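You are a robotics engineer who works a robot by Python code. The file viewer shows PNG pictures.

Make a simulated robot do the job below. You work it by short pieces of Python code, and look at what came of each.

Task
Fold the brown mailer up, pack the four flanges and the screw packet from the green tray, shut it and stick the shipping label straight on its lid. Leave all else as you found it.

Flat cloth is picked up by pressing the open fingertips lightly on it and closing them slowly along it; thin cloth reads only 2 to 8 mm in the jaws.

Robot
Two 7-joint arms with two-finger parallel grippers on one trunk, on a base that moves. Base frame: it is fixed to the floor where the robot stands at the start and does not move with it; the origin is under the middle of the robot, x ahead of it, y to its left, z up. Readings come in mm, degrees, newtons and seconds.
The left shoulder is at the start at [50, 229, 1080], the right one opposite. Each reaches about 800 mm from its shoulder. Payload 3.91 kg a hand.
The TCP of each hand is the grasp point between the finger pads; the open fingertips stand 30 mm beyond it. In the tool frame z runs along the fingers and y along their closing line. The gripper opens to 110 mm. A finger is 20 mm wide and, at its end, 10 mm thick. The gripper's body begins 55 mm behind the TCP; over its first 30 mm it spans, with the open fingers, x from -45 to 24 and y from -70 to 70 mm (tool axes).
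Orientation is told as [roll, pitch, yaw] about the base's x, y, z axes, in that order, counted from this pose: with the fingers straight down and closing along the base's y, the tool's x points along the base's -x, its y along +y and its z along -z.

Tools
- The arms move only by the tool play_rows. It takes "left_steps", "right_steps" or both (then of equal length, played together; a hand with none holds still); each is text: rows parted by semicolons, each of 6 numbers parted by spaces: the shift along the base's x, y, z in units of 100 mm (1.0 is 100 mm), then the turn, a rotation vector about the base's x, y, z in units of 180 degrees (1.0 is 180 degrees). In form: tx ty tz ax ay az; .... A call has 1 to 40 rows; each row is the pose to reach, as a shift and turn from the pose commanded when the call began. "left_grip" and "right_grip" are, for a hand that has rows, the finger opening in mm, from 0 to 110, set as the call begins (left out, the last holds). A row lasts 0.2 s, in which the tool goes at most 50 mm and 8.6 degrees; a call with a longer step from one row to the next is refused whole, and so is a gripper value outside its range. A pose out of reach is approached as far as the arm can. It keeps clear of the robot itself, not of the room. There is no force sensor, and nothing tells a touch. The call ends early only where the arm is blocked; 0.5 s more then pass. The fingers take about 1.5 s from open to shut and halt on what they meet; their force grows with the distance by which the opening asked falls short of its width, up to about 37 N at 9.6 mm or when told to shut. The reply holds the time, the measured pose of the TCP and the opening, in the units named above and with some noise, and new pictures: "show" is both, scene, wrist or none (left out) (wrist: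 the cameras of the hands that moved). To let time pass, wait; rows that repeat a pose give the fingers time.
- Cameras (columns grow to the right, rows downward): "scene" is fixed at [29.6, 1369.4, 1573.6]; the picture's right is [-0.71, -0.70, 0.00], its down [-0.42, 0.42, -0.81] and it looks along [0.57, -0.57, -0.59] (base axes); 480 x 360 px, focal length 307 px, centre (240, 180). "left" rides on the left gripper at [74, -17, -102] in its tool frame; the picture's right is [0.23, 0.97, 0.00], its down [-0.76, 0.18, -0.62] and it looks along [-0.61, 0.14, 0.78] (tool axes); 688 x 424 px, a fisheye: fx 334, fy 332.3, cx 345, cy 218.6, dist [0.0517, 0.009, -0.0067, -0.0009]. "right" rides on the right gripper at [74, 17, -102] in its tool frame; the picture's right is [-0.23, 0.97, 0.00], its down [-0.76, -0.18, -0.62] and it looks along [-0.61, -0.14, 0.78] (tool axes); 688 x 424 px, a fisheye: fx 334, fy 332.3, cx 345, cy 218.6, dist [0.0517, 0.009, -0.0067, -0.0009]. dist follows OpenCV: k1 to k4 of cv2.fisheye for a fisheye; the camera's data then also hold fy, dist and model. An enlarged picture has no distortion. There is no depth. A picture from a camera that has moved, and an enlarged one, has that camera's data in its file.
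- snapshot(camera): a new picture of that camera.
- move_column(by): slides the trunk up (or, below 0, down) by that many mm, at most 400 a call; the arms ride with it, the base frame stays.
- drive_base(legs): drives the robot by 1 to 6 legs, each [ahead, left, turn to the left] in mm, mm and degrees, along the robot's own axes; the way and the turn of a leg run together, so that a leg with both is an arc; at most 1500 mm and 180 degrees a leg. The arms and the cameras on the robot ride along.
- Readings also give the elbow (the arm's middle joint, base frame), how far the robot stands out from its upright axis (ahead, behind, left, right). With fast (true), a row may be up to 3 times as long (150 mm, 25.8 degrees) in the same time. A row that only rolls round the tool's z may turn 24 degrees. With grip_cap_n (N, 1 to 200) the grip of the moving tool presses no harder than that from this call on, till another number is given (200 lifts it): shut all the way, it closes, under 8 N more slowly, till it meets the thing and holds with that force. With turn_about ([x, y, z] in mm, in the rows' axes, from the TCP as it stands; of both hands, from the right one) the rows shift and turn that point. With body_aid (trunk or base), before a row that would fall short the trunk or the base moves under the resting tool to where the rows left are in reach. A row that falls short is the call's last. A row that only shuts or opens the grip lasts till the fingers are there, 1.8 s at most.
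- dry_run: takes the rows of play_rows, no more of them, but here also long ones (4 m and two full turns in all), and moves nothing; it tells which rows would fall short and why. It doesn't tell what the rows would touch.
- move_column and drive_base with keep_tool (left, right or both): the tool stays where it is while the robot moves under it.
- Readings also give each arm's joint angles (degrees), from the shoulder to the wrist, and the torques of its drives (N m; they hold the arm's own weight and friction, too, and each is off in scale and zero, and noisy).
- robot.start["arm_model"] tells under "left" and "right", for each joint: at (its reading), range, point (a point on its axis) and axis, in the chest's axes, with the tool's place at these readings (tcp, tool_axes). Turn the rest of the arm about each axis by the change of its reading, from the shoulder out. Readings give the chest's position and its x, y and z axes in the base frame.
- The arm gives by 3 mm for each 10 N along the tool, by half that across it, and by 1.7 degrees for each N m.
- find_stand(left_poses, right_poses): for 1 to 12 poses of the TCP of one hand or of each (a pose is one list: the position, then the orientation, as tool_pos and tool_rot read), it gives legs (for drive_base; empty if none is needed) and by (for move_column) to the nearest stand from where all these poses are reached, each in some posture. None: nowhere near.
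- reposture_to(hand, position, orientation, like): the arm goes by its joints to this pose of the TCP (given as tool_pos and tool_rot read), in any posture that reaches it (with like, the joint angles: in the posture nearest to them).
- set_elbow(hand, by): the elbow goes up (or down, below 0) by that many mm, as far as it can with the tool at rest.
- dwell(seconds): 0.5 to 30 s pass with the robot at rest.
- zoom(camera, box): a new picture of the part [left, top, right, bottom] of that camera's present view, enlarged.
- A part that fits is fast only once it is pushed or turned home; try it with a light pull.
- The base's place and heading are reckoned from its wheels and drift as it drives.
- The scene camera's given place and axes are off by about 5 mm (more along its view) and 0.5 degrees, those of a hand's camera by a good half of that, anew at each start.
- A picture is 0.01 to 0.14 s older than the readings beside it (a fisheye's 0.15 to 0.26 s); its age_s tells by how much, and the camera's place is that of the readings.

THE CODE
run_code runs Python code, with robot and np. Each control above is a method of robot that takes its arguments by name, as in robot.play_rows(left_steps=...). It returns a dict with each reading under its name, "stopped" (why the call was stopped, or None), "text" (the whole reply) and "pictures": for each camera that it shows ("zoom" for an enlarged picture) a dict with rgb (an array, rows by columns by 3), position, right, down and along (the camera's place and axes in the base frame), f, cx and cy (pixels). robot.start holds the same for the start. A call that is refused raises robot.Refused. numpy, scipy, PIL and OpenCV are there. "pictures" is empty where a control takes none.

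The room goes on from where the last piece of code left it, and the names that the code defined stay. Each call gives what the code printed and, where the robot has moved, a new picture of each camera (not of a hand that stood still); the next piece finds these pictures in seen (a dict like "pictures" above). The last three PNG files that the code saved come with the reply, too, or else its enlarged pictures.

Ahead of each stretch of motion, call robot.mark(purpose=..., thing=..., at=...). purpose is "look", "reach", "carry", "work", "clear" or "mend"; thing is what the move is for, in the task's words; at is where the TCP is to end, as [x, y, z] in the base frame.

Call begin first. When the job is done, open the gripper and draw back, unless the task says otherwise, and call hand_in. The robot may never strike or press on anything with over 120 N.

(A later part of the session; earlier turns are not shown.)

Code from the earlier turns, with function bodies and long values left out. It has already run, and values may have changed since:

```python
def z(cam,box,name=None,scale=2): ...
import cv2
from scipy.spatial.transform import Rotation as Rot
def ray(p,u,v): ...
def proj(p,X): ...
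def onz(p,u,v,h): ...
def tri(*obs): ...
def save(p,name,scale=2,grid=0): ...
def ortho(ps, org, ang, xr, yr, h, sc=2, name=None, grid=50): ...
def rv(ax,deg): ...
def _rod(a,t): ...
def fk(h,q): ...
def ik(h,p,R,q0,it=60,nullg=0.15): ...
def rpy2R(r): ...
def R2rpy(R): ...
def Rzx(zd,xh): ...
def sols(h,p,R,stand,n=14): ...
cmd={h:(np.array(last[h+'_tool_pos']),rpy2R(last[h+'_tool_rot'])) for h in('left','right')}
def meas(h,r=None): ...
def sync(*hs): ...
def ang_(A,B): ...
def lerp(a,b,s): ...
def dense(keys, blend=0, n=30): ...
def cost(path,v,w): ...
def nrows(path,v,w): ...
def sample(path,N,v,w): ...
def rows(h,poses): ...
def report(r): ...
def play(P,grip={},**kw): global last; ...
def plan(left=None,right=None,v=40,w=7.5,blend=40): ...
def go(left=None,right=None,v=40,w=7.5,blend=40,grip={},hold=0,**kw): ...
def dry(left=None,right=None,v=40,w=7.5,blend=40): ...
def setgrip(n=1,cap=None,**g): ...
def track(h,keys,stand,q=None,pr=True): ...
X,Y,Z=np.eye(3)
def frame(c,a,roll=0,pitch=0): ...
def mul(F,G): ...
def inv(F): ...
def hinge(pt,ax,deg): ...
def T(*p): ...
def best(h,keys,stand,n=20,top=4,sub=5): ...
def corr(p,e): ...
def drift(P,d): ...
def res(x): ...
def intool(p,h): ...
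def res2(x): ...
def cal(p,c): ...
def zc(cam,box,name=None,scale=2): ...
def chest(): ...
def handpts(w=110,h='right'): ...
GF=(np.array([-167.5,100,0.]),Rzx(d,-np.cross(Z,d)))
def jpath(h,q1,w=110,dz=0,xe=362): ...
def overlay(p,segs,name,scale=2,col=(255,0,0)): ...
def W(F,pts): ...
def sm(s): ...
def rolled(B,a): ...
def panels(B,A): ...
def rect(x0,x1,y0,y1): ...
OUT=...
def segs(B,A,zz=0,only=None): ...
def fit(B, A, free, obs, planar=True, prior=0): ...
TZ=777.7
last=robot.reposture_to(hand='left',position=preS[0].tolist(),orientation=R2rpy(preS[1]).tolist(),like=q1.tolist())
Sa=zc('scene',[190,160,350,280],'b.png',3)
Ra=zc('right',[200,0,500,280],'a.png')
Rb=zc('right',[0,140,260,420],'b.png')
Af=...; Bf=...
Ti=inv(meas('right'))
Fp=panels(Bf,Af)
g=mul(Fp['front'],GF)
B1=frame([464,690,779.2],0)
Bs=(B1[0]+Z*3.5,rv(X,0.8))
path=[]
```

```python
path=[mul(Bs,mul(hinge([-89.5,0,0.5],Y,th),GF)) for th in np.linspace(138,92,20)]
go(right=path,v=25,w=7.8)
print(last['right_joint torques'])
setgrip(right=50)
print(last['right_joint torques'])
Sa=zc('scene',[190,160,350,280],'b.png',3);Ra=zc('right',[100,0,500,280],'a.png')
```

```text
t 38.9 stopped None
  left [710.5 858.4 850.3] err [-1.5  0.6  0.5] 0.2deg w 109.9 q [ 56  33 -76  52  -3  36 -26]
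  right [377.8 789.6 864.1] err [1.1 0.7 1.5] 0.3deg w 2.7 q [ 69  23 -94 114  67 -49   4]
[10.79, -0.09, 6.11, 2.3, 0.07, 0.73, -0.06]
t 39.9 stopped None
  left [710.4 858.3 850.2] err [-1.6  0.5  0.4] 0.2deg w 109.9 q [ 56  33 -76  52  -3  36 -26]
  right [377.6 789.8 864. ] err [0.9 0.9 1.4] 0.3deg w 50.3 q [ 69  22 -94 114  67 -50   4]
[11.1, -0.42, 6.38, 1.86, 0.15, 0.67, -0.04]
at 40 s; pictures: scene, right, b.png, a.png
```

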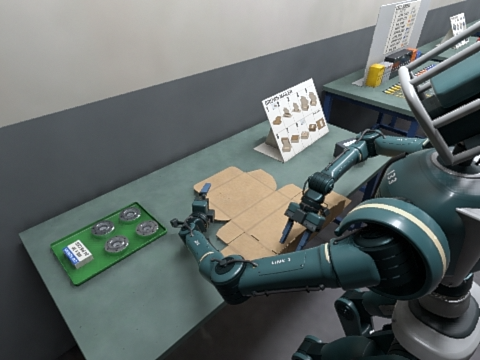

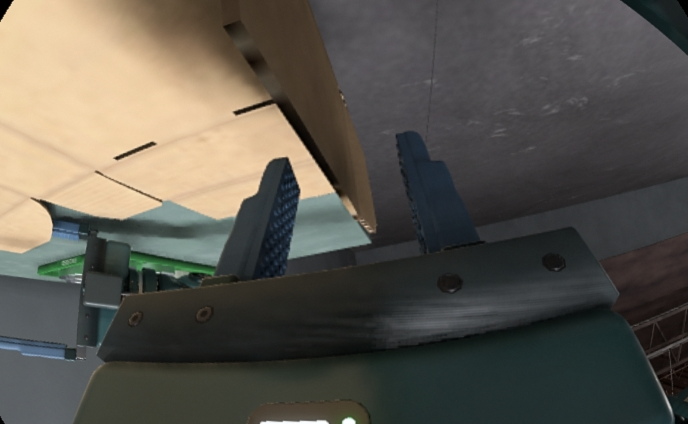

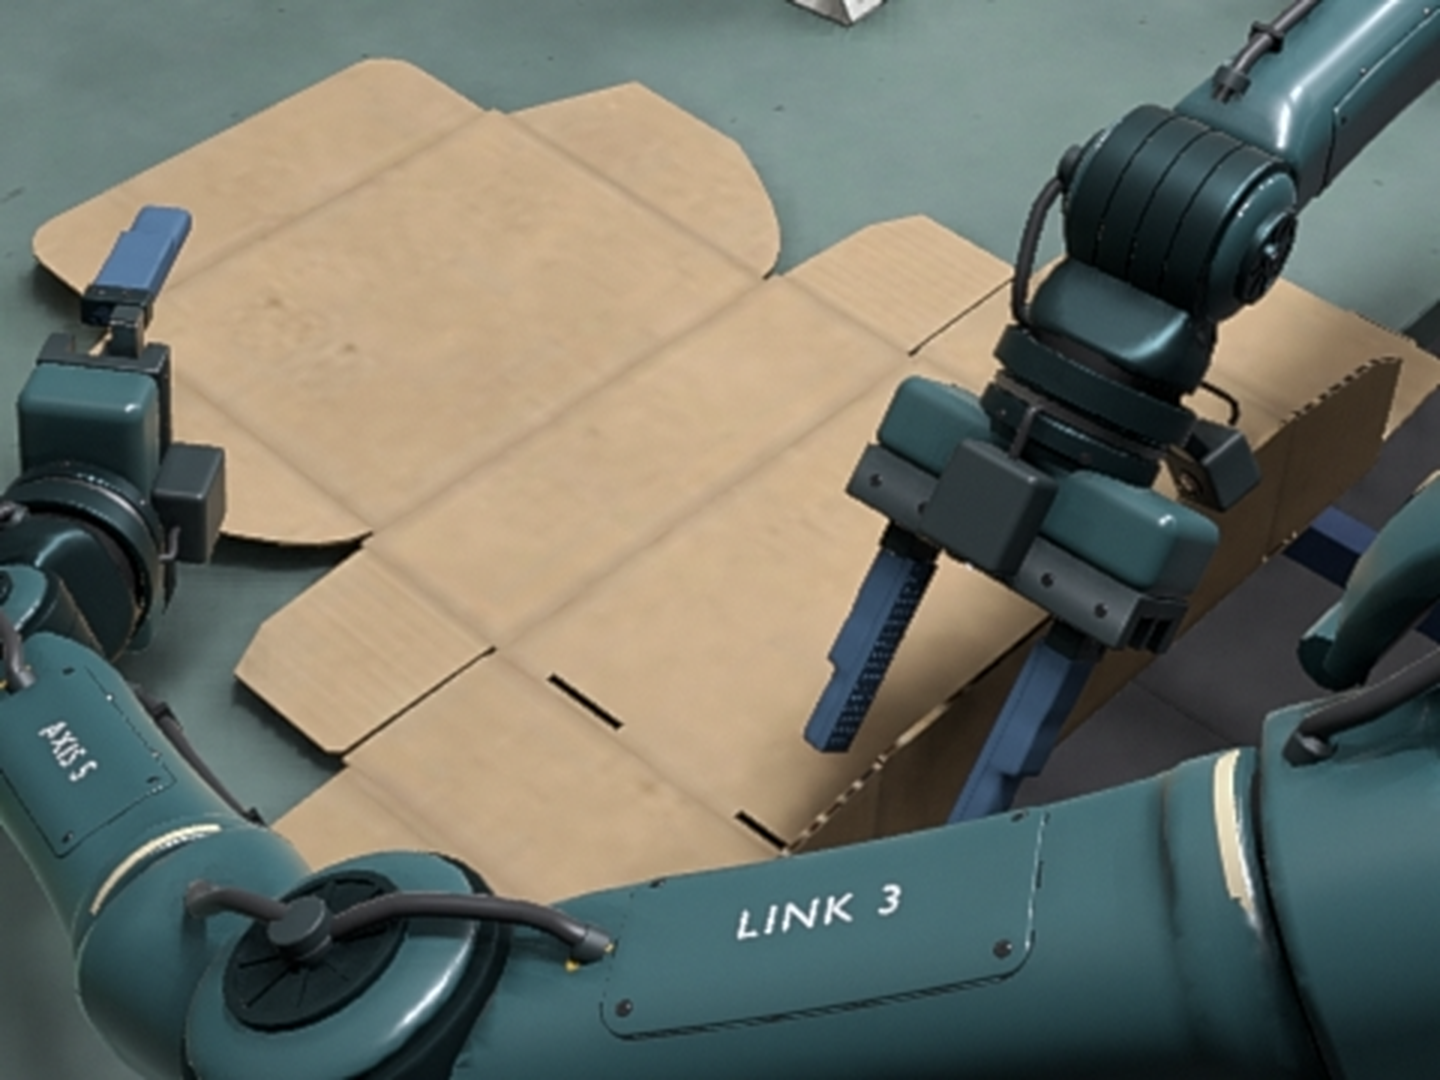

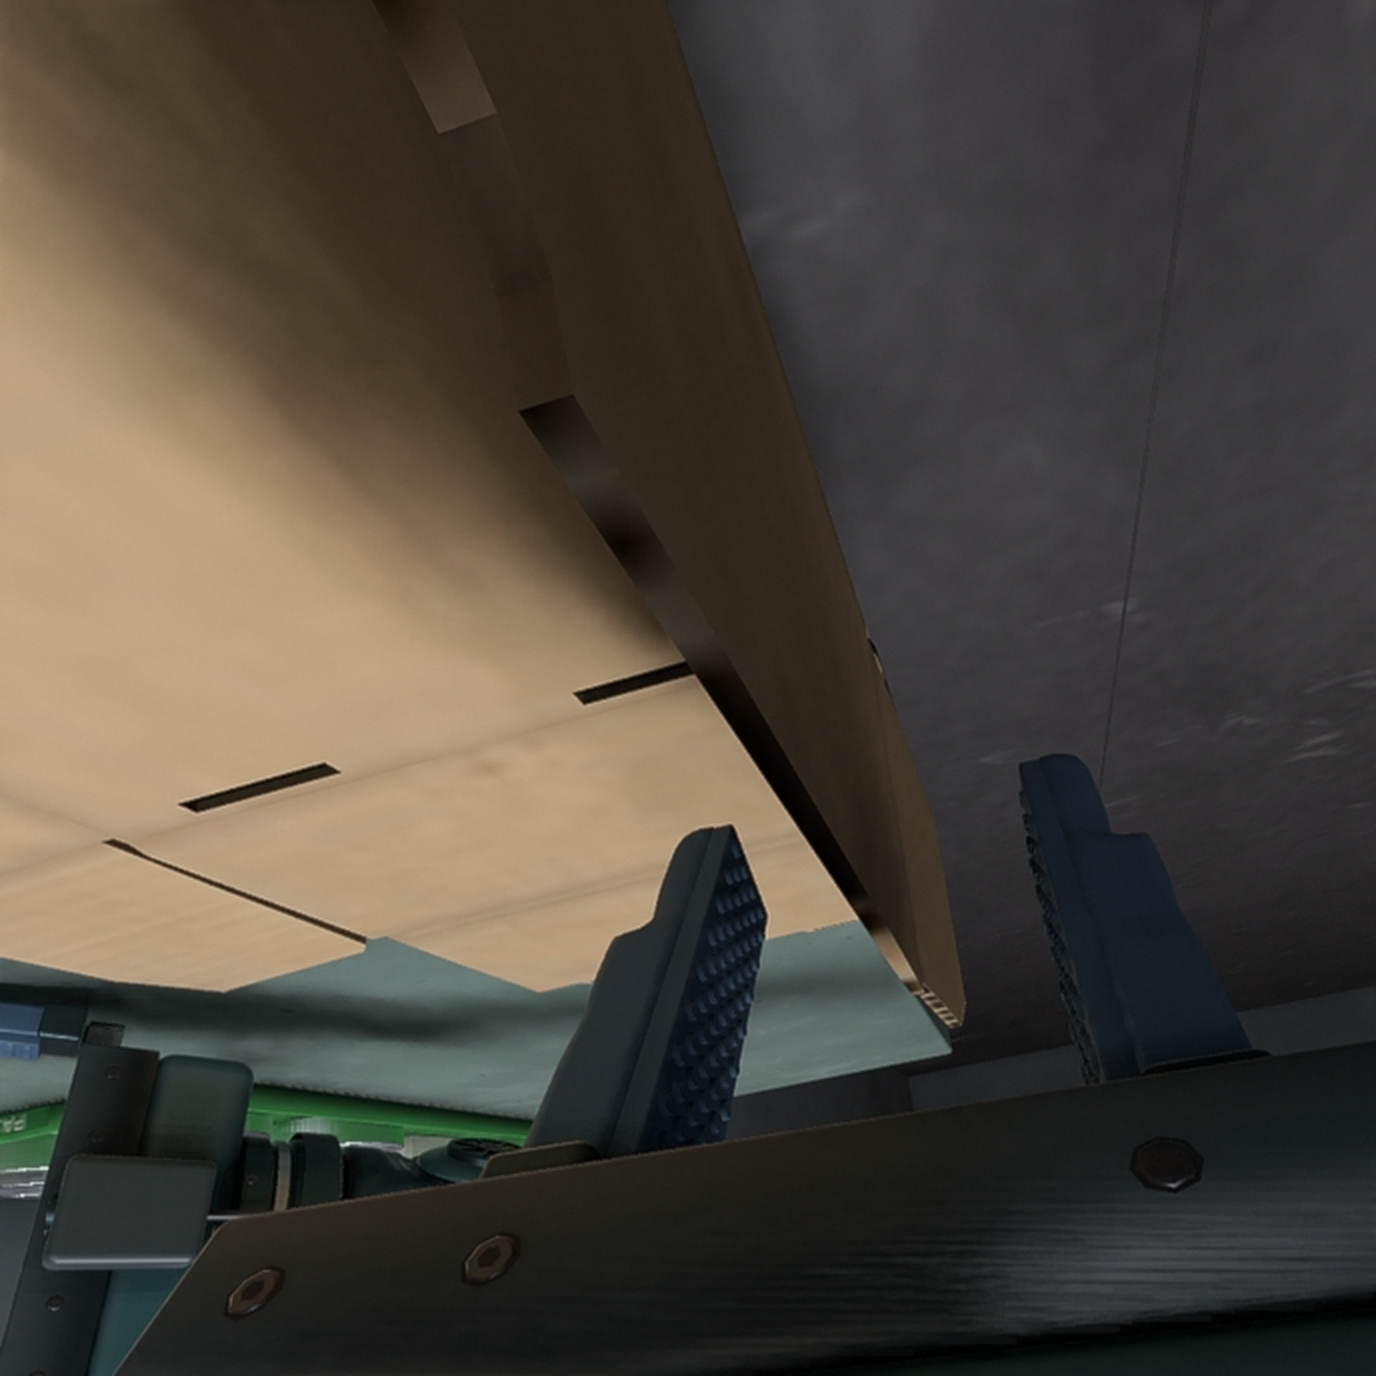

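```python
def _bx(P,lo,hi):
    c=(np.array(lo)+hi)/2;e=(np.array(hi)-lo)/2;q=np.abs(P-c)-e
    return np.linalg.norm(np.maximum(q,0),axis=1)+np.minimum(q.max(1),0)
def _cy(P,r,z0,z1):
    q=np.c_[np.hypot(P[:,0],P[:,1])-r,np.abs(P[:,2]-(z0+z1)/2)-(z1-z0)/2]
    return np.linalg.norm(np.maximum(q,0),axis=1)+np.minimum(q.max(1),0)
def _cap(P,a,b,r):
    a=np.array(a,float);b=np.array(b,float);t=np.clip((P-a)@(b-a)/((b-a)@(b-a)),0,1);return np.linalg.norm(P-a-t[:,None]*(b-a),axis=1)-r
def hdist(h,pose,w,Pw,elbow=None):
    P=(Pw-pose[0])@pose[1];A=P.copy();A[:,1]=np.abs(A[:,1]);cy=18 if h=='right' else -18
    D={'finger':np.minimum.reduce([_bx(A,[-10,w/2,5],[10,w/2+10,30]),_bx(A,[-10.5,w/2,-45],[10.5,w/2+14,5]),_bx(A,[-13,w/2,-55],[13,w/2+15,-45])]),
       'body':np.minimum(_bx(P,[-24,-57,-110],[24,57,-55]),_bx(P,[-45,-22,-108],[-24,22,-58])),
       'wrist':np.minimum(_cy(P,41,-140,-110),_cy(P,48,-230,-140)),
       'cam':np.minimum(np.linalg.norm(P-[78,cy,-107],axis=1)-22,_cap(P,[35,cy/2,-125],[78,cy,-107],8))}
    if elbow is not None:D['arm']=_cap(Pw,W(pose,[0,0,-190]),elbow,48)
    return D
def _fill(o,st=6):
    o=np.array(o,float);c=np.vstack([o,o[:1]])
    E=np.vstack([np.linspace(a,b,max(2,int(np.linalg.norm(b-a)/3)+1)) for a,b in zip(c,c[1:])])
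    g=np.array([(x,y) for x in np.arange(o[:,0].min(),o[:,0].max(),st) for y in np.arange(o[:,1].min(),o[:,1].max(),st) if cv2.pointPolygonTest(o.astype(np.float32),(float(x),float(y)),False)>0]).reshape(-1,2)
    P=np.vstack([E,g]);return np.c_[P,np.zeros(len(P))]
PP={k:_fill(OUT[k][0]) for k in OUT}
TAB=np.array([(x,y,TZ) for x in np.arange(414,900,8.) for y in np.arange(250,1200,8.)])
def clear(h,pose,w,B,A,elbow=None,lim=15,skip=()):
    F=panels(B,A);out={}
    for k in list(PP)+['table']:
        if k in skip:continue
        Pw=TAB if k=='table' else W(F[k],PP[k]);D=hdist(h,pose,w,Pw,elbow)
        for part,dd in D.items():
            m=dd.min()-(0 if k=='table' else 1.4)
            if m<lim:out[part+'-'+k]=round(float(m))
    return out
def hh(lp,lw,rp,rw):
    return round(float(min(min(d.min() for d in hdist('left',lp,lw,W(rp,handpts(rw,'right'))).values()),min(d.min() for d in hdist('right',rp,rw,W(lp,handpts(lw,'left'))).values()))))
def tippose(pt,R,w=0):
    # closed fingertips centred over pt, lowest corner at pt's height
    c=np.array([[sx,sy*(w/2+9),29.3] for sx in(-9.3,9.3) for sy in(-1,1)])@R.T
    p=np.array(pt,float)-R[:,2]*30;p[2]=pt[2]-c[:,2].min();return (p,R)
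Bf,Af=fit(B1,{'f':92},['x','y','z','rx','ry','rz','f','b','l'],[(Ra,2,[('base',(-29.3,127,1.4),(578,698)),('base',(29.3,127,1.4),(333,767)),('base',(65.6,127,1.4),(187,807)),('iL',(83.5,294.7,1.4),(541,991)),('ebL',(149.7,215.3,1.4),(225,991)),('efL',(-149.7,215.3,-1.4),(966,1003)),('front',(-167.5,131,-1.4),(920,984))]),(Sa,3,[('base',(65.6,127,1.4),(551,678)),('base',(29.3,127,1.4),(619,726)),('base',(-29.3,127,1.4),(740,814)),('wR',(311.5,-190.5,1.4),(636,83)),('ebL',(149.7,215.3,1.4),(236,674)),('ebR',(149.7,-215.3,1.4),(920,214)),('efR',(-149.7,-215.3,0),(1397,359))])])
Bh=frame([Bf[0][0],Bf[0][1],779.2],Rot.from_matrix(Bf[1]).as_euler('xyz',degrees=True)[2])
Rp=Rzx([.48,.38,-.79],[0,-1,0])
press=tippose(W(Bh,[12,0,1.4]),Rp);print(press[0])
def lam(th):
    l=10
    for i in range(20):
        c=lambda a:np.cos(np.radians(a))
        Fo=(min(.0075*th,.33)+.41*(.078*c(th)+.118*c(th+l))+.007*c(th))/(.078*c(l)+.080);l=(Fo*.080-.048*c(th+l))/.007
    return l,Fo
def wingpose(B,th):
    l,Fo=lam(th);s=sm(th/55)
    ps=np.radians(np.interp(th,[5,25,55,100],[36,27,2,-12]));tl=np.radians(8*(1-sm((th-5)/20)))
    dd=np.array([np.sin(ps)*np.cos(tl),-np.cos(ps)*np.cos(tl),-np.sin(tl)]);R=Rzx(dd,np.cross(Z,dd));u=R[:,1]*np.sign(R[2,1])
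    tp=np.array([260-12*s,150-10*s,-1.4+Fo*.02/.0047*np.pi/180*20]);return mul(panels(B,{'b':th,'l':l})['lid'],(tp-30*dd+55*u,R)),l
print(cmd['left'][0])
for th in(6,15,25,40,55,70,85,100):
    g,l=wingpose(Bh,th);A={'f':92,'b':th,'l':l}
    print(th,round(l),g[0].round(0),clear('left',g,110,Bh,A),clear('right',press,0,Bh,A),hh(g,110,press,0))
```

```text
res [0.6 0.6 0.6 1.9 0.3 1.9 1.5 0.3 1.4 0.5 1.1 0.9 1.  1.6]
B [464.14 689.84 783.78] [ 1.14 -0.24 -0.11] {'f': 91.3, 'b': 3.4, 'l': -0.4}
[461.73 678.41 811.45]
[712.04 857.84 849.84]
6 3 [701. 857. 857.] {'finger-wL': -7, 'finger-table': 10} {'finger-base': 0, 'body-front': -10, 'cam-front': 10, 'cam-efR': 11, 'finger-table': 2} 238
15 8 [678. 860. 882.] {'finger-wL': -5} {'finger-base': 0, 'body-front': -10, 'cam-front': 10, 'cam-efR': 11, 'finger-table': 2} 236
25 14 [647. 862. 902.] {'finger-wL': -2, 'wrist-table': 13} {'finger-base': 0, 'body-front': -10, 'cam-front': 10, 'cam-efR': 11, 'finger-table': 2} 209
40 23 [596. 860. 922.] {'finger-wL': -3} {'finger-base': 0, 'body-front': -10, 'cam-front': 10, 'cam-efR': 11, 'finger-table': 2} 170
55 26 [554. 860. 930.] {'finger-wL': -4} {'finger-base': 0, 'body-front': -10, 'cam-front': 10, 'cam-efR': 11, 'finger-table': 2} 146
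70 27 [515. 860. 927.] {'finger-wL': -3} {'finger-base': 0, 'body-front': -10, 'cam-front': 10, 'cam-efR': 11, 'finger-table': 2} 135
85 27 [477. 860. 914.] {'finger-wL': -3} {'finger-base': 0, 'body-front': -10, 'cam-front': 10, 'cam-efR': 11, 'finger-table': 2} 133
100 27 [444. 859. 892.] {'finger-front': 12, 'finger-lid': 15, 'finger-efL': 6, 'finger-wL': -3} {'finger-base': 0, 'body-front': -10, 'cam-front': 10, 'cam-efR': 11, 'finger-table': 2} 130
at 40 s; pictures: none, as the robot has not moved
```

```python
def minclear(h,pose,w,states,skip=('base','table')):
    m=99
    for B,A in states:
        F=panels(B,A);Pw=np.vstack([W(F[k],PP[k]) for k in PP if k not in skip]);Pw=Pw[np.linalg.norm(Pw-W(pose,[0,0,-100]),axis=1)<220]
        D=hdist(h,pose,w,Pw);m=min(m,min(d.min() for k,d in D.items())-1.4)
    return m
st_=[(Bh,{'f':92,'b':102,'l':28})];res_=[]
for tx in(0,10,20,30):
  for fw in(15,22,30,38):
    for sd in(10,25,40):
      for ro in(-60,-30,0,30,60):
        d=np.array([np.tan(np.radians(fw)),np.tan(np.radians(sd)),-1]);R=Rzx(d,[0,-1,0])@rv(Z,ro)
        p=tippose(W(Bh,[tx,0,1.4]),R);res_.append((round(minclear('right',p,0,st_),1),tx,fw,sd,ro))
res_.sort(reverse=True);print(res_[:14])
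for th in(45,50,55,90,135):
  for ps in(20,30,40):
    for s_,y_ in((58,198),):
        dd=np.array([-np.sin(np.radians(ps)),-np.cos(np.radians(ps)),0]);GE=(np.array([89.5+s_,y_,0]),Rzx(dd,np.cross(Z,dd)))
        A={'f':92,'b':th,'l':-5};g=mul(panels(Bh,A)['ebL'],GE);print(th,ps,clear('left',g,3,Bh,A,skip=('ebL',)))
```

```text
[(np.float64(0.3), 20, 30, 40, 0), (np.float64(-0.8), 30, 38, 40, -30), (np.float64(-1.2), 20, 30, 40, -30), (np.float64(-1.4), 30, 38, 10, 60), (np.float64(-1.8), 10, 30, 10, 60), (np.float64(-2.1), 10, 30, 25, 60), (np.float64(-2.8), 10, 30, 40, -60), (np.float64(-3.4), 20, 30, 40, 30), (np.float64(-3.9), 20, 38, 40, -60), (np.float64(-4.2), 20, 30, 25, -30), (np.float64(-4.8), 30, 38, 40, 0), (np.float64(-4.9), 30, 38, 40, 30), (np.float64(-4.9), 20, 30, 25, 60), (np.float64(-5.1), 20, 30, 25, 0)]
45 20 {'body-table': 2}
45 30 {'body-table': 7}
45 40 {'body-table': 14}
50 20 {'body-table': 7}
50 30 {'body-table': 15}
50 40 {}
55 20 {'body-table': 13}
55 30 {}
55 40 {}
90 20 {}
90 30 {}
90 40 {}
135 20 {'body-iL': -2, 'body-table': 2}
135 30 {'finger-sL': 15, 'body-iL': 5, 'body-table': 7}
135 40 {'finger-sL': 12, 'body-iL': 11, 'body-table': 14}
at 40 s; pictures: none, as the robot has not moved
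```

```python
st_=[(Bh,{'f':92,'b':95,'l':27})];res_=[]
for tx in(5,15,25,35):
  for fw in(24,30,36,42):
    for sd in(30,40,50):
      for ro in(-60,-30,-15,0,15,30,60):
        d=np.array([np.tan(np.radians(fw)),np.tan(np.radians(sd)),-1]);R=Rzx(d,[0,-1,0])@rv(Z,ro)
        p=tippose(W(Bh,[tx,0,1.4]),R);res_.append((round(float(minclear('right',p,0,st_)),1),tx,fw,sd,ro))
res_.sort(reverse=True)
for r_ in res_[:8]:
    _,tx,fw,sd,ro=r_;d=np.array([np.tan(np.radians(fw)),np.tan(np.radians(sd)),-1]);R=Rzx(d,[0,-1,0])@rv(Z,ro);p=tippose(W(Bh,[tx,0,1.4]),R)
    q,e,mg,Ps=ik('right',p[0]-chest(),R,last['right_joint angles'])
    print(r_,clear('right',p,0,*st_[0],elbow=Ps[3]+chest(),lim=20),q.round(0),round(e))
```

```text
(13.3, 35, 30, 40, 0) {'finger-base': -1, 'body-front': 13, 'body-lid': 14, 'finger-table': 2} [ 52.  41. -84. 112.  38. -40. -19.] 0
(12.9, 35, 30, 50, 0) {'finger-base': -1, 'body-base': 18, 'cam-base': 18, 'body-front': 14, 'body-back': 18, 'body-lid': 13, 'body-wR': 15, 'wrist-wR': 20, 'cam-sR': 13, 'finger-table': 2, 'cam-table': 16} [ 52.  44. -86. 109.  52. -25. -33.] 0
(12.6, 35, 30, 30, 0) {'finger-base': 0, 'body-front': 13, 'body-lid': 14, 'wrist-tuck': 19, 'finger-table': 2} [ 54.  37. -85. 114.  33. -54. -11.] 0
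(12.2, 25, 30, 50, -30) {'finger-base': 0, 'body-base': 11, 'body-front': 12, 'wrist-front': 14, 'body-lid': 18, 'wrist-efR': 16, 'finger-table': 3, 'body-table': 14} [ 56.  45. -92. 110.  46. -23. -54.] 0
(10.6, 25, 24, 50, 0) {'finger-base': -1, 'cam-base': 18, 'body-front': 17, 'body-lid': 11, 'wrist-lid': 19, 'body-wR': 16, 'wrist-wR': 11, 'arm-wR': 14, 'cam-sR': 12, 'finger-table': 3, 'cam-table': 15} [ 52.  45. -85. 108.  65. -27. -40.] 0
(10.3, 35, 30, 40, -30) {'finger-base': 0, 'body-front': 13, 'body-lid': 10, 'finger-table': 3} [ 55.  41. -87. 112.  38. -39. -46.] 0
(10.1, 35, 30, 50, -15) {'finger-base': 0, 'body-base': 13, 'body-front': 16, 'body-lid': 10, 'body-wR': 18, 'finger-table': 3, 'body-table': 16} [ 54.  44. -89. 109.  51. -24. -45.] 0
(10.0, 35, 30, 50, -30) {'finger-base': 0, 'body-base': 11, 'body-lid': 10, 'finger-table': 3, 'body-table': 14} [ 57.  44. -92. 108.  49. -22. -57.] 0
at 40 s; pictures: none, as the robot has not moved
```

```python
def leanR(fw,sd,xh): return Rzx([np.tan(np.radians(fw)),np.tan(np.radians(sd)),-1],xh)
Rp=leanR(30,36,[0,-1,0]);press=tippose(W(Bh,[35,0,1.4]),Rp)
c=cmd['right'];k1=(c[0]+[0,-22,48],c[1]);k2=(press[0]+[-12,0,72],Rp)
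P=plan(right=[k1,k2],blend=30)
A={'f':92,'b':4}
for g in P['right']:print(g[0].round(0),clear('right',g,50,Bh,A,lim=12))
robot.mark(purpose='reach',thing='base of the brown mailer, to hold it down',at=press[0].round().tolist())
```

```text
[377. 782. 878.] {}
[383. 764. 903.] {}
[404. 741. 903.] {'finger-front': 11}
[425. 721. 897.] {}
[447. 700. 891.] {}
[465. 683. 886.] {}
[474. 674. 883.] {}
at 40 s; pictures: none, as the robot has not moved
```

```python
go(right=[k1,k2],blend=30,v=35)
go(right=[(press[0]+[0,0,10],Rp),(press[0]-[0,0,3.5],Rp)],v=16,blend=5,grip={'right':0})
print(last['right_joint torques'])
Ra=zc('right',[150,0,550,280],'a.png',1)
```

```text
t 41.7 stopped None
  left [710.5 858.3 850.2] err [-1.5  0.5  0.4] 0.2deg w 109.9 q [ 56  33 -77  52  -3  36 -26]
  right [474.2 673.2 884. ] err [-0.2 -0.6  1.1] 0.4deg w 50.3 q [ 73  42 -95 123  42 -48  -4]
t 43.6 stopped None
  left [710.  858.5 850.6] err [-2.   0.7  0.8] 0.2deg w 109.9 q [ 56  33 -76  52  -3  36 -26]
  right [486.1 673.8 811.6] err [-0.3  0.   4.2] 0.6deg w 0.0 q [ 64  40 -98 113  33 -40  -4]
[7.65, 2.77, 3.14, 0.06, 0.0, -0.36, -0.04]
at 44 s; pictures: scene, right, a.png
```

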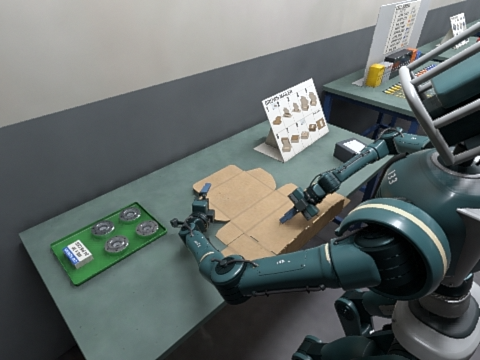

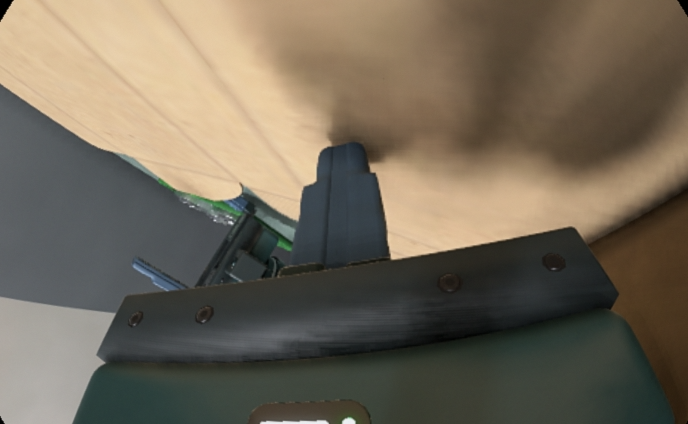

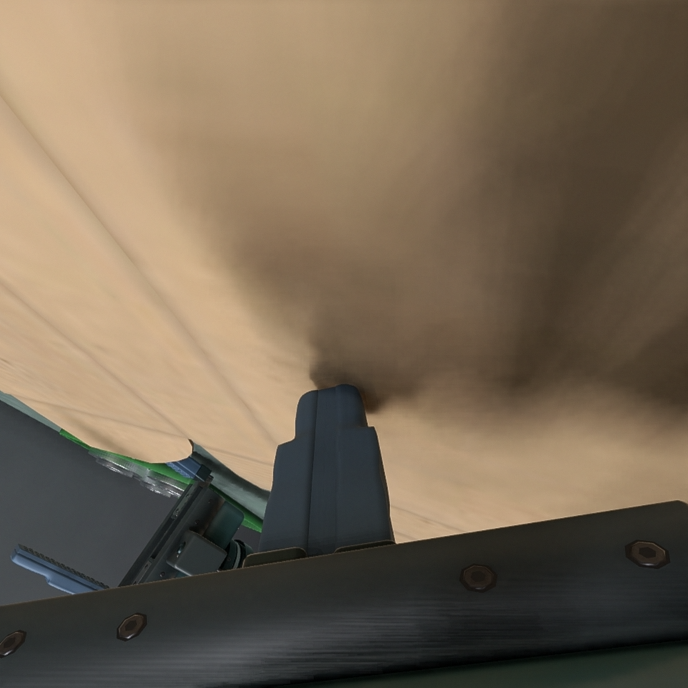

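```python
def wingpose(B,th,w=110,l=None,ps=None):
    l0,Fo=lam(th);s=sm(th/55)
    if l is None:l=l0
    else:Fo=max(0,Fo*l/l0)
    ps=np.radians(np.interp(th,[5,25,55,100],[36,22,0,-12]) if ps is None else ps);tl=np.radians(8*(1-sm((th-5)/25)))
    dd=np.array([np.sin(ps)*np.cos(tl),-np.cos(ps)*np.cos(tl),-np.sin(tl)]);R=Rzx(dd,np.cross(Z,dd));u=R[:,1]*np.sign(R[2,1])
    tp=np.array([260-12*s,150-10*s,-1.4+Fo*.02/.0047*np.pi/180*20]);return mul(panels(B,{'b':th,'l':l})['lid'],(tp-30*dd+w/2*u,R)),l
p1=[wingpose(Bh,th)[0] for th in np.linspace(7,45,25)]
p2=[wingpose(Bh,th,w=np.interp(th,[45,68],[110,50]))[0] for th in np.linspace(47,95,30)]
p3=[wingpose(Bh,95-57*s,50,l=27-31*s,ps=-10.7-4*s)[0] for s in np.linspace(0,1,25)]
print(p3[-1][0],clear('left',p3[-1],50,Bh,{'f':92,'b':44,'l':-5}))
dry(left=p1+p2+p3[1:],v=25)
robot.mark(purpose='work',thing='back wall and lid of the brown mailer',at=p2[-1][0].round().tolist())
go(left=p1,v=25,w=7)
go(left=p2,v=22,w=7,grip={'left':50})
Sa=zc('scene',[190,120,370,280],'b.png',3)
```

```text
[677.53 860.71 897.61] {'finger-wL': 15}
32 rows: left hand would fall short: row 30, 31, 32 (row 30: the arm is stretched; short by 13.0 mm and 5.0 degrees; no clear posture reaches the last pose from here; it does with the base 100.0 mm ahead and 0.0 to the left; it does with the tool turned by [5.0, -5.0, 29.0] degrees about the base axes; with body_aid the robot looks for a place from which the rows are in reach)
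t 46.7 stopped None
  left [581.  860.6 928.2] err [0.9 0.4 1.9] 0.5deg w 109.9 q [ 47  41 -60  65 -15  72 -88]
  right [486.1 673.9 811.7] err [-0.3  0.1  4.3] 0.6deg w 0.0 q [ 64  40 -98 113  33 -40  -4]
t 49.1 stopped None
  left [478.5 859.1 917.2] err [-1.2 -0.2  0.8] 0.4deg w 50.1 q [  34   61  -54  101  -30   50 -128]
  right [486.1 673.9 811.7] err [-0.3  0.1  4.3] 0.6deg w 0.0 q [ 65  40 -98 113  33 -40  -4]
at 49 s; pictures: scene, left, b.png
```

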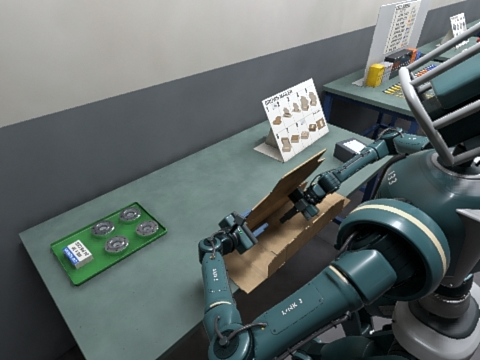

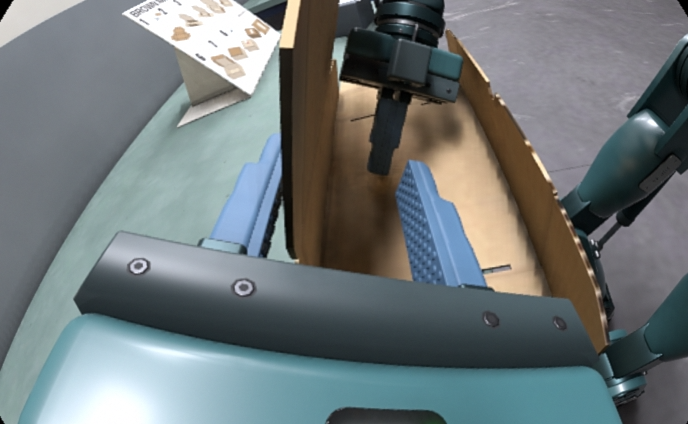

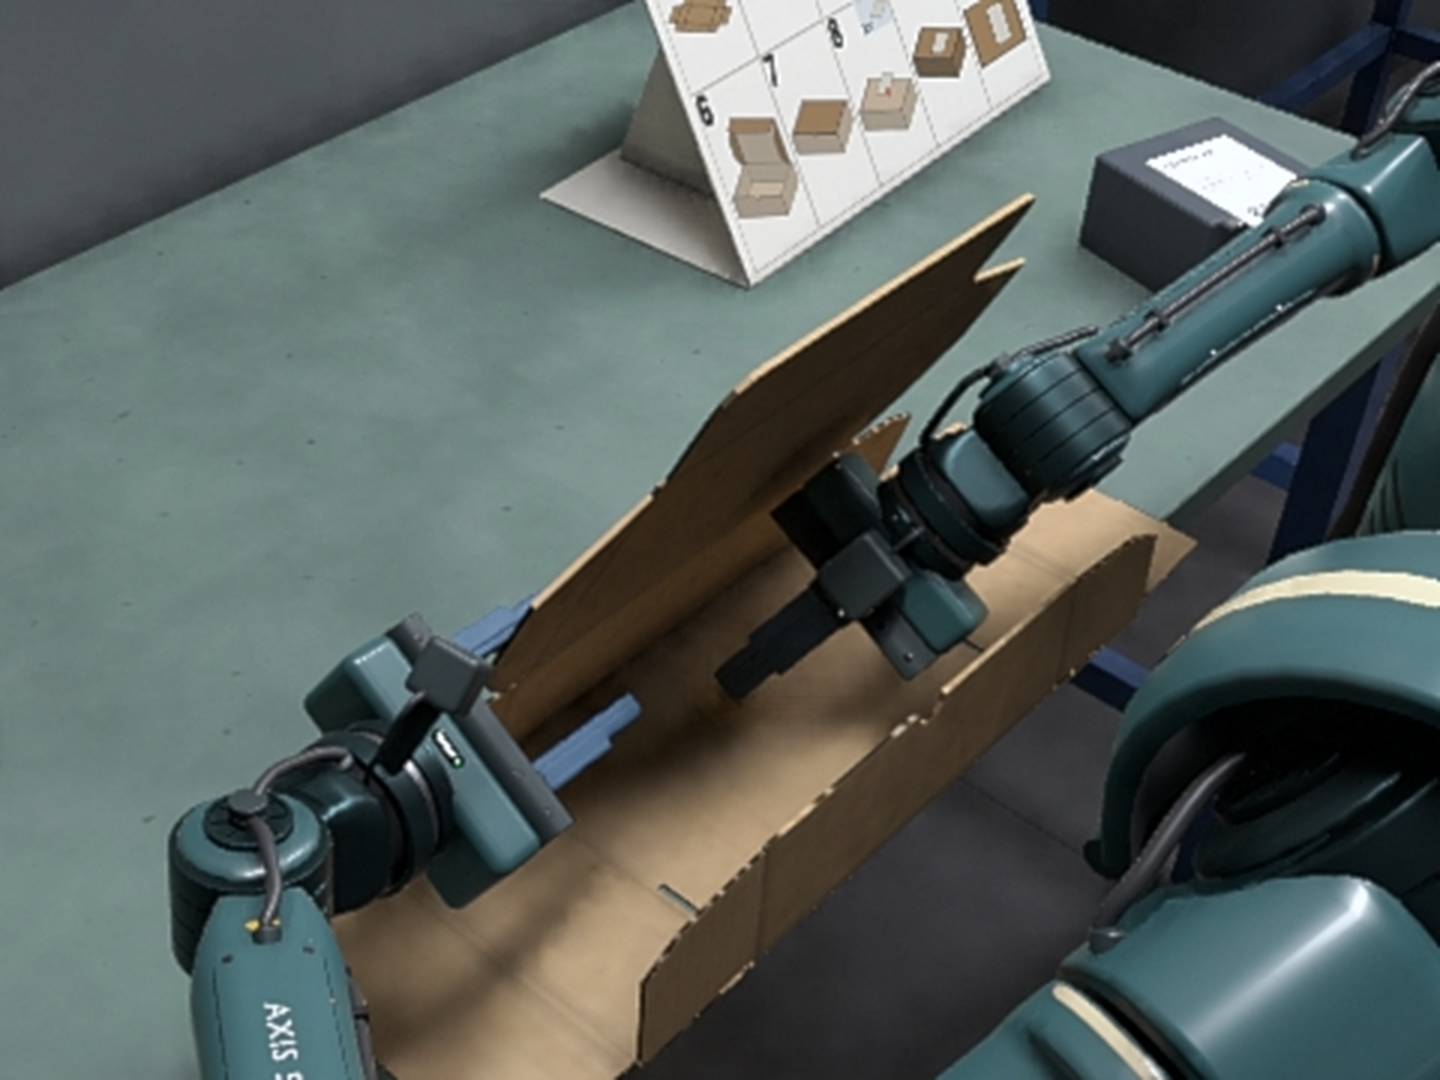

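```python
La=zc('left',[220,0,480,290],'a.png')
overlay(La,segs(Bh,{'f':92,'b':95,'l':27}),'b.png');overlay(Sa,segs(Bh,{'f':92,'b':95,'l':27}),'c.png',3)
```

```text
at 49 s; pictures: a.png, b.png, c.png
```

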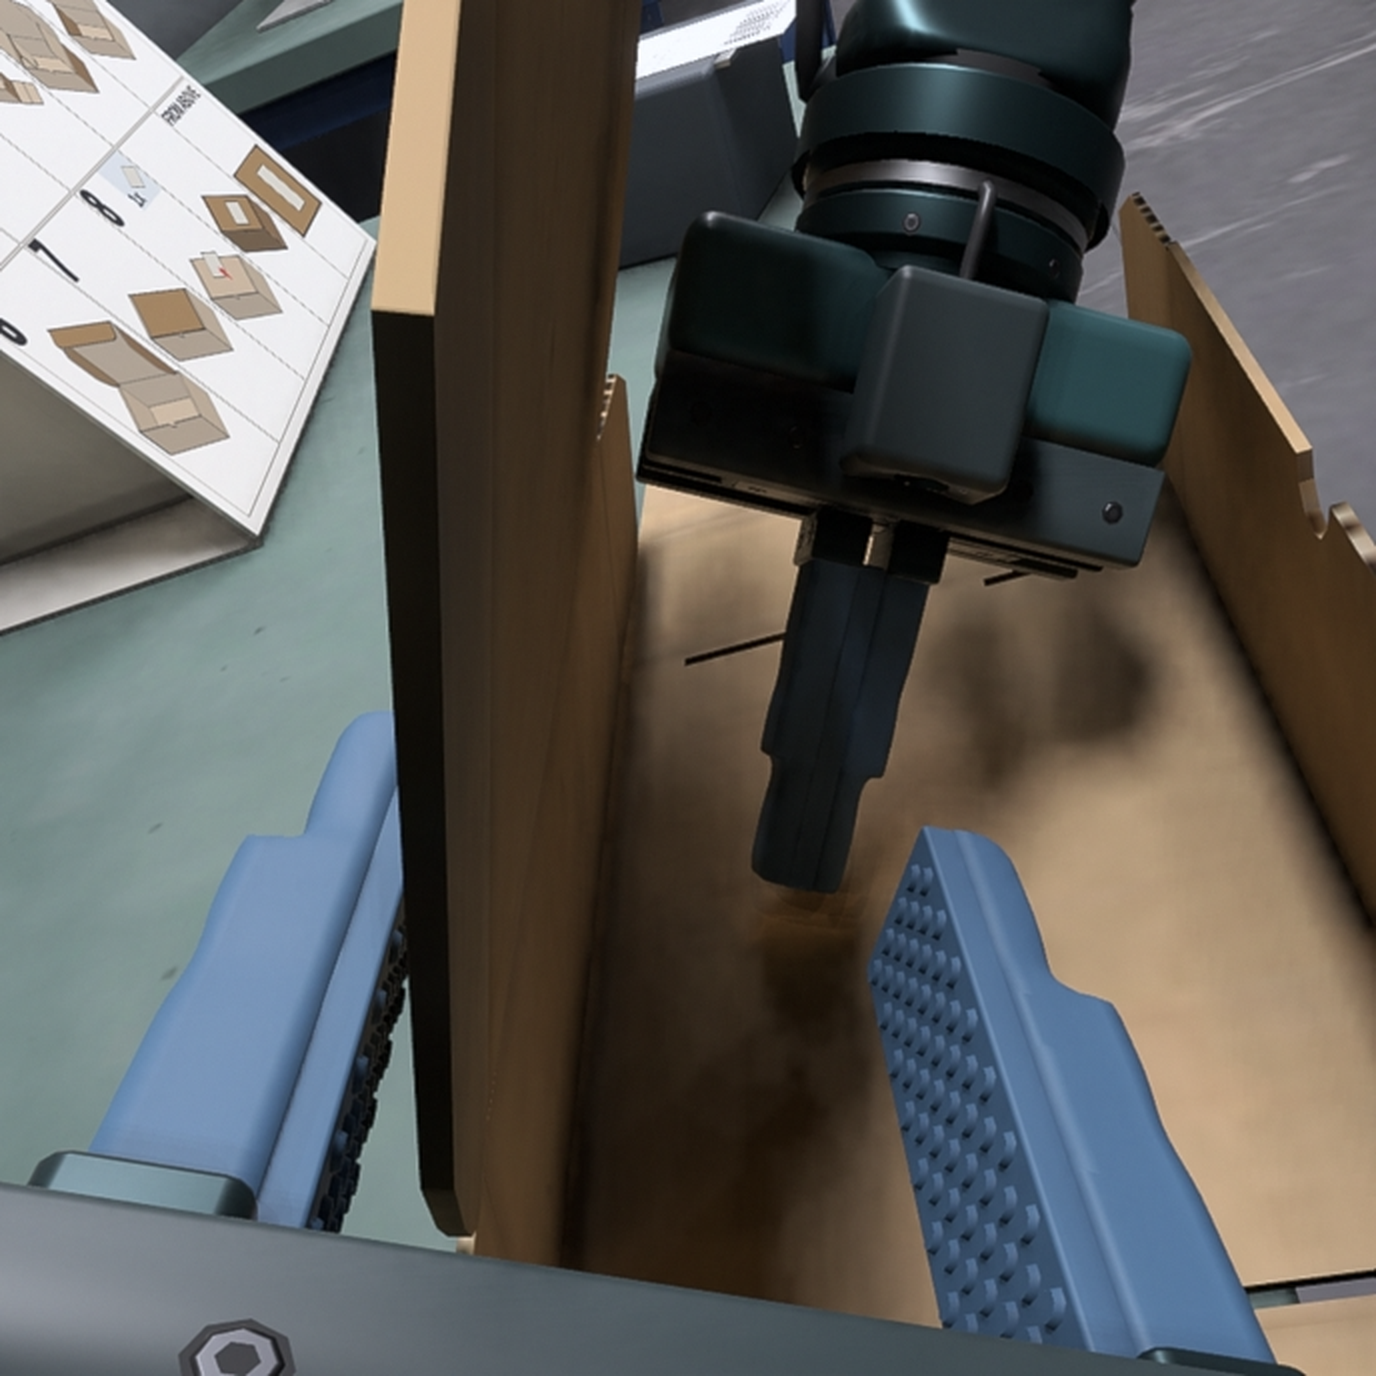

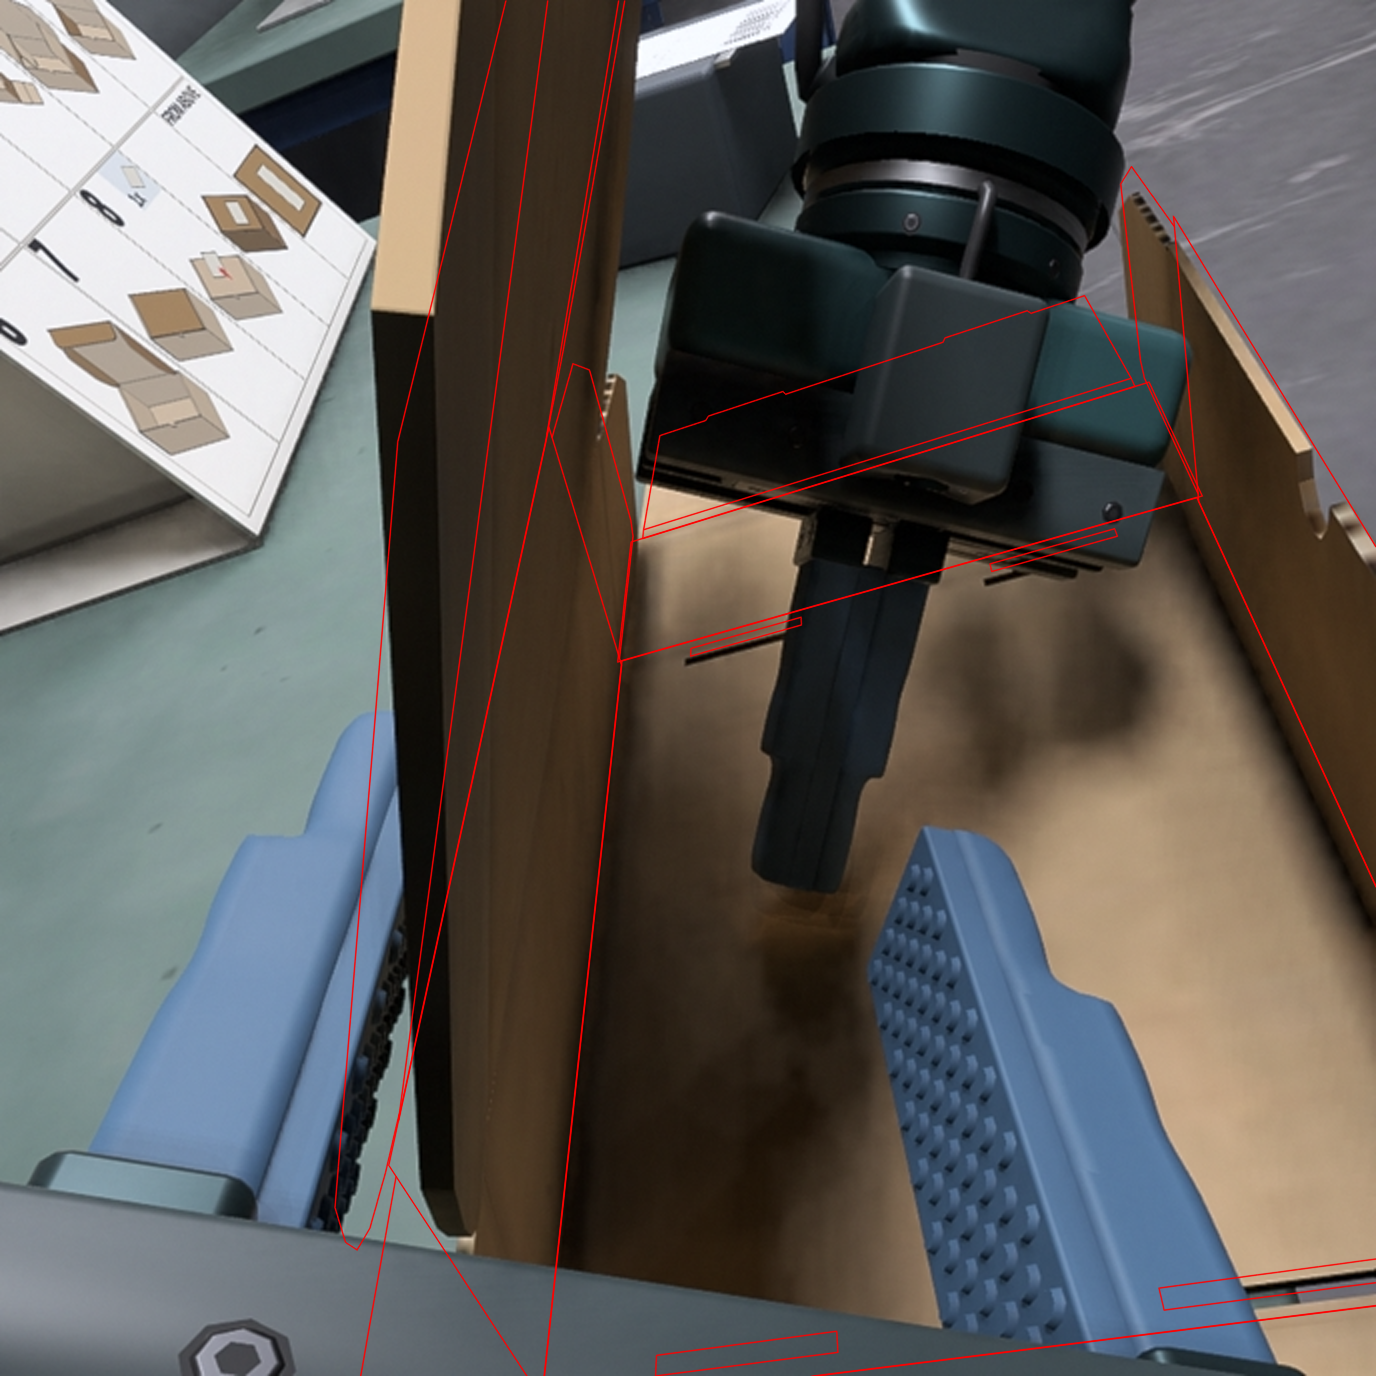

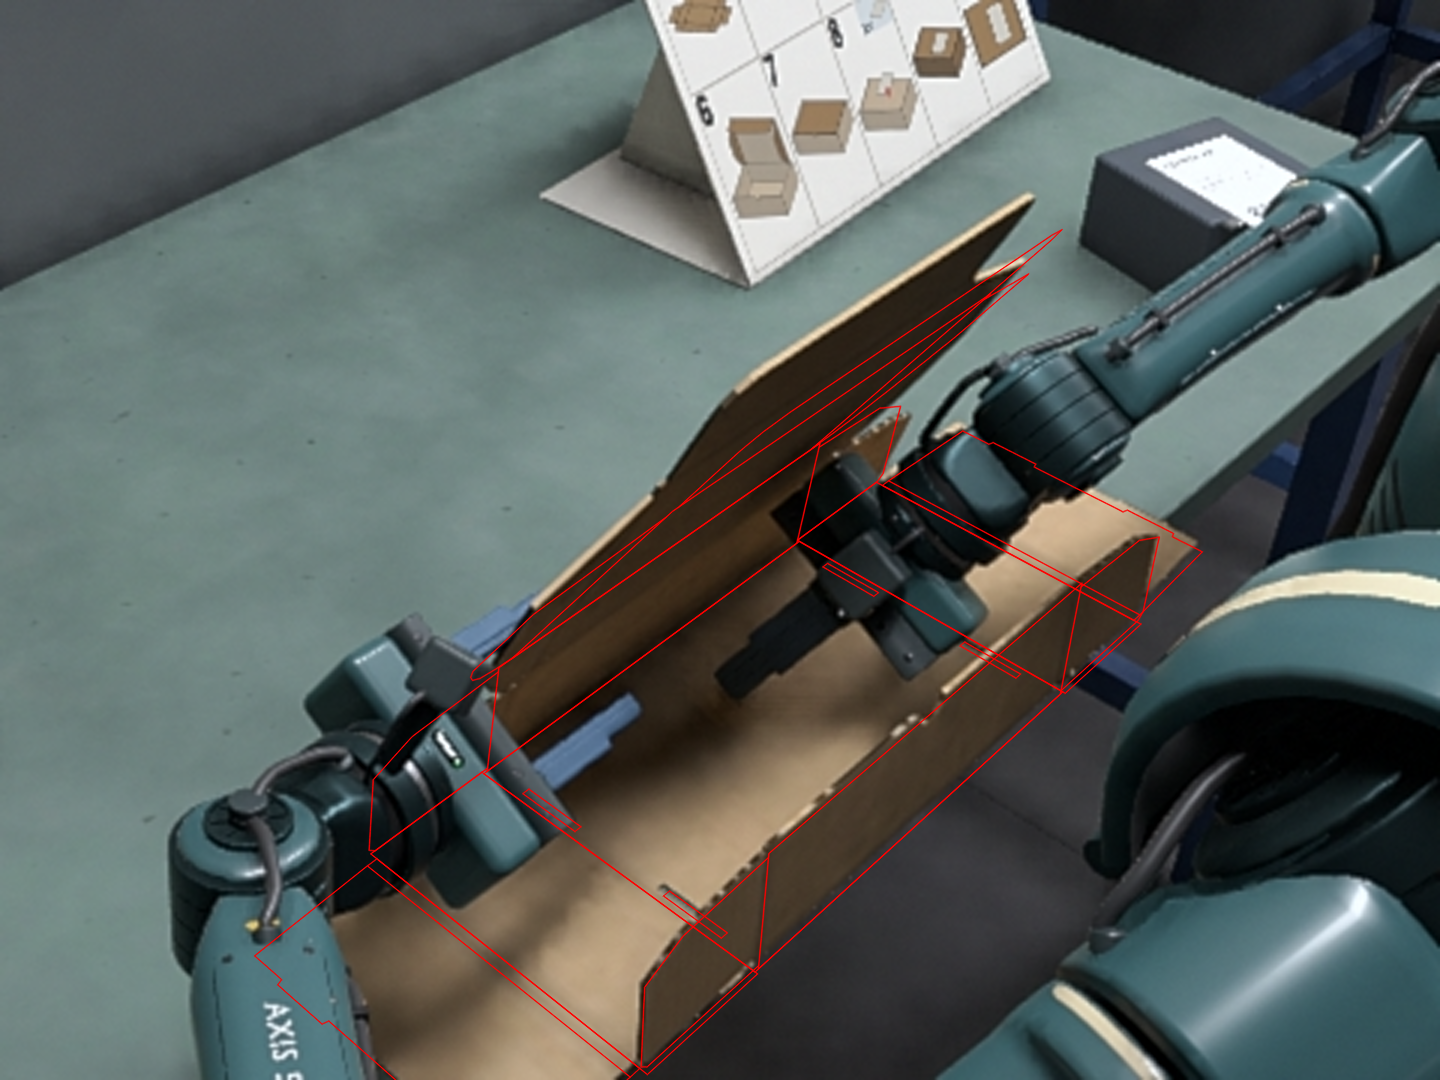

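```python
Bf,Af=fit(Bh,{'f':92,'b':101,'l':12},['x','y','rz','f','b','l','wL','t'],[(La,2,[('base',(65.6,-127,1.4),(686,662)),('base',(-29.3,-127,1.4),(986,582)),('wL',(244,190.5,0),(403,313)),('back',(168,131,0),(466,1240)),('ebR',(149.7,-215.3,0),(620,378)),('efR',(-161.7,-190.5,0),(1137,196))]),(Sa,3,[('base',(-29.3,127,1.4),(661,887)),('iR',(-83.5,-294.7,1.4),(1197,541)),('wR',(311.5,-190.5,0),(1022,261)),('lid',(343,122,0),(655,490)),('wL',(311.5,190.5,0),(534,603)),('ebR',(149.7,-215.3,0),(909,415)),('efR',(-149.7,-215.3,0),(1156,536)),('efL',(-149.7,215.3,0),(641,983)),('tuck',(412,-106,0),(1031,197))])])
Fp=panels(Bf,Af);g=mul(inv(Fp['lid']),cmd['left']);print('hand in lid frame',g[0],g[1].T)
```

```text
res [ 3.1  5.1 62.3 12.9  2.5  8.8  7.9  3.3  2.5  3.8  0.6  1.6  2.1  6.9  1.1]
B [461.51 691.   779.2 ] [0.   0.   1.06] {'f': 93.9, 'b': 105.9, 'l': 7.1, 'wL': -0.5, 't': 3.0}
hand in lid frame [243.02 167.93  18.86] [[ 0.97 -0.17  0.15]
 [-0.15  0.02  0.99]
 [-0.18 -0.98 -0.01]]
at 49 s; pictures: none, as the robot has not moved
```

```python
Bf,Af=fit(Bh,{'f':92,'b':101,'l':12},['x','y','rz','f','b','l','wL','t'],[(La,2,[('base',(65.6,-127,1.4),(686,662)),('base',(-29.3,-127,1.4),(986,582)),('wL',(311.5,190.5,0),(403,313)),('ebR',(149.7,-215.3,0),(620,378)),('efR',(-161.7,-190.5,0),(1137,196))]),(Sa,3,[('base',(-29.3,127,1.4),(661,887)),('iR',(-83.5,-294.7,1.4),(1197,541)),('wR',(311.5,-190.5,0),(1022,261)),('lid',(343,122,0),(655,490)),('wL',(311.5,190.5,0),(534,603)),('ebR',(149.7,-215.3,0),(909,415)),('efR',(-149.7,-215.3,0),(1156,536)),('efL',(-149.7,215.3,0),(641,983)),('tuck',(412,-106,0),(1031,197))])])
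Fp=panels(Bf,Af);g=mul(inv(Fp['lid']),cmd['left']);print('hand in lid frame',g[0],g[1].T)
overlay(La,segs(Bf,Af),'b.png')
```

```text
res [3.2 4.3 2.5 2.5 7.3 1.6 4.2 0.7 0.8 2.7 1.6 0.4 2.3 0.4]
B [466.78 691.43 779.2 ] [0.   0.   0.03] {'f': 90.2, 'b': 107.1, 'l': 6.8, 'wL': 4.5, 't': 1.3}
hand in lid frame [246.43 167.85  23.75] [[ 0.97 -0.18  0.13]
 [-0.13  0.    0.99]
 [-0.18 -0.98 -0.02]]
at 49 s; pictures: b.png
```

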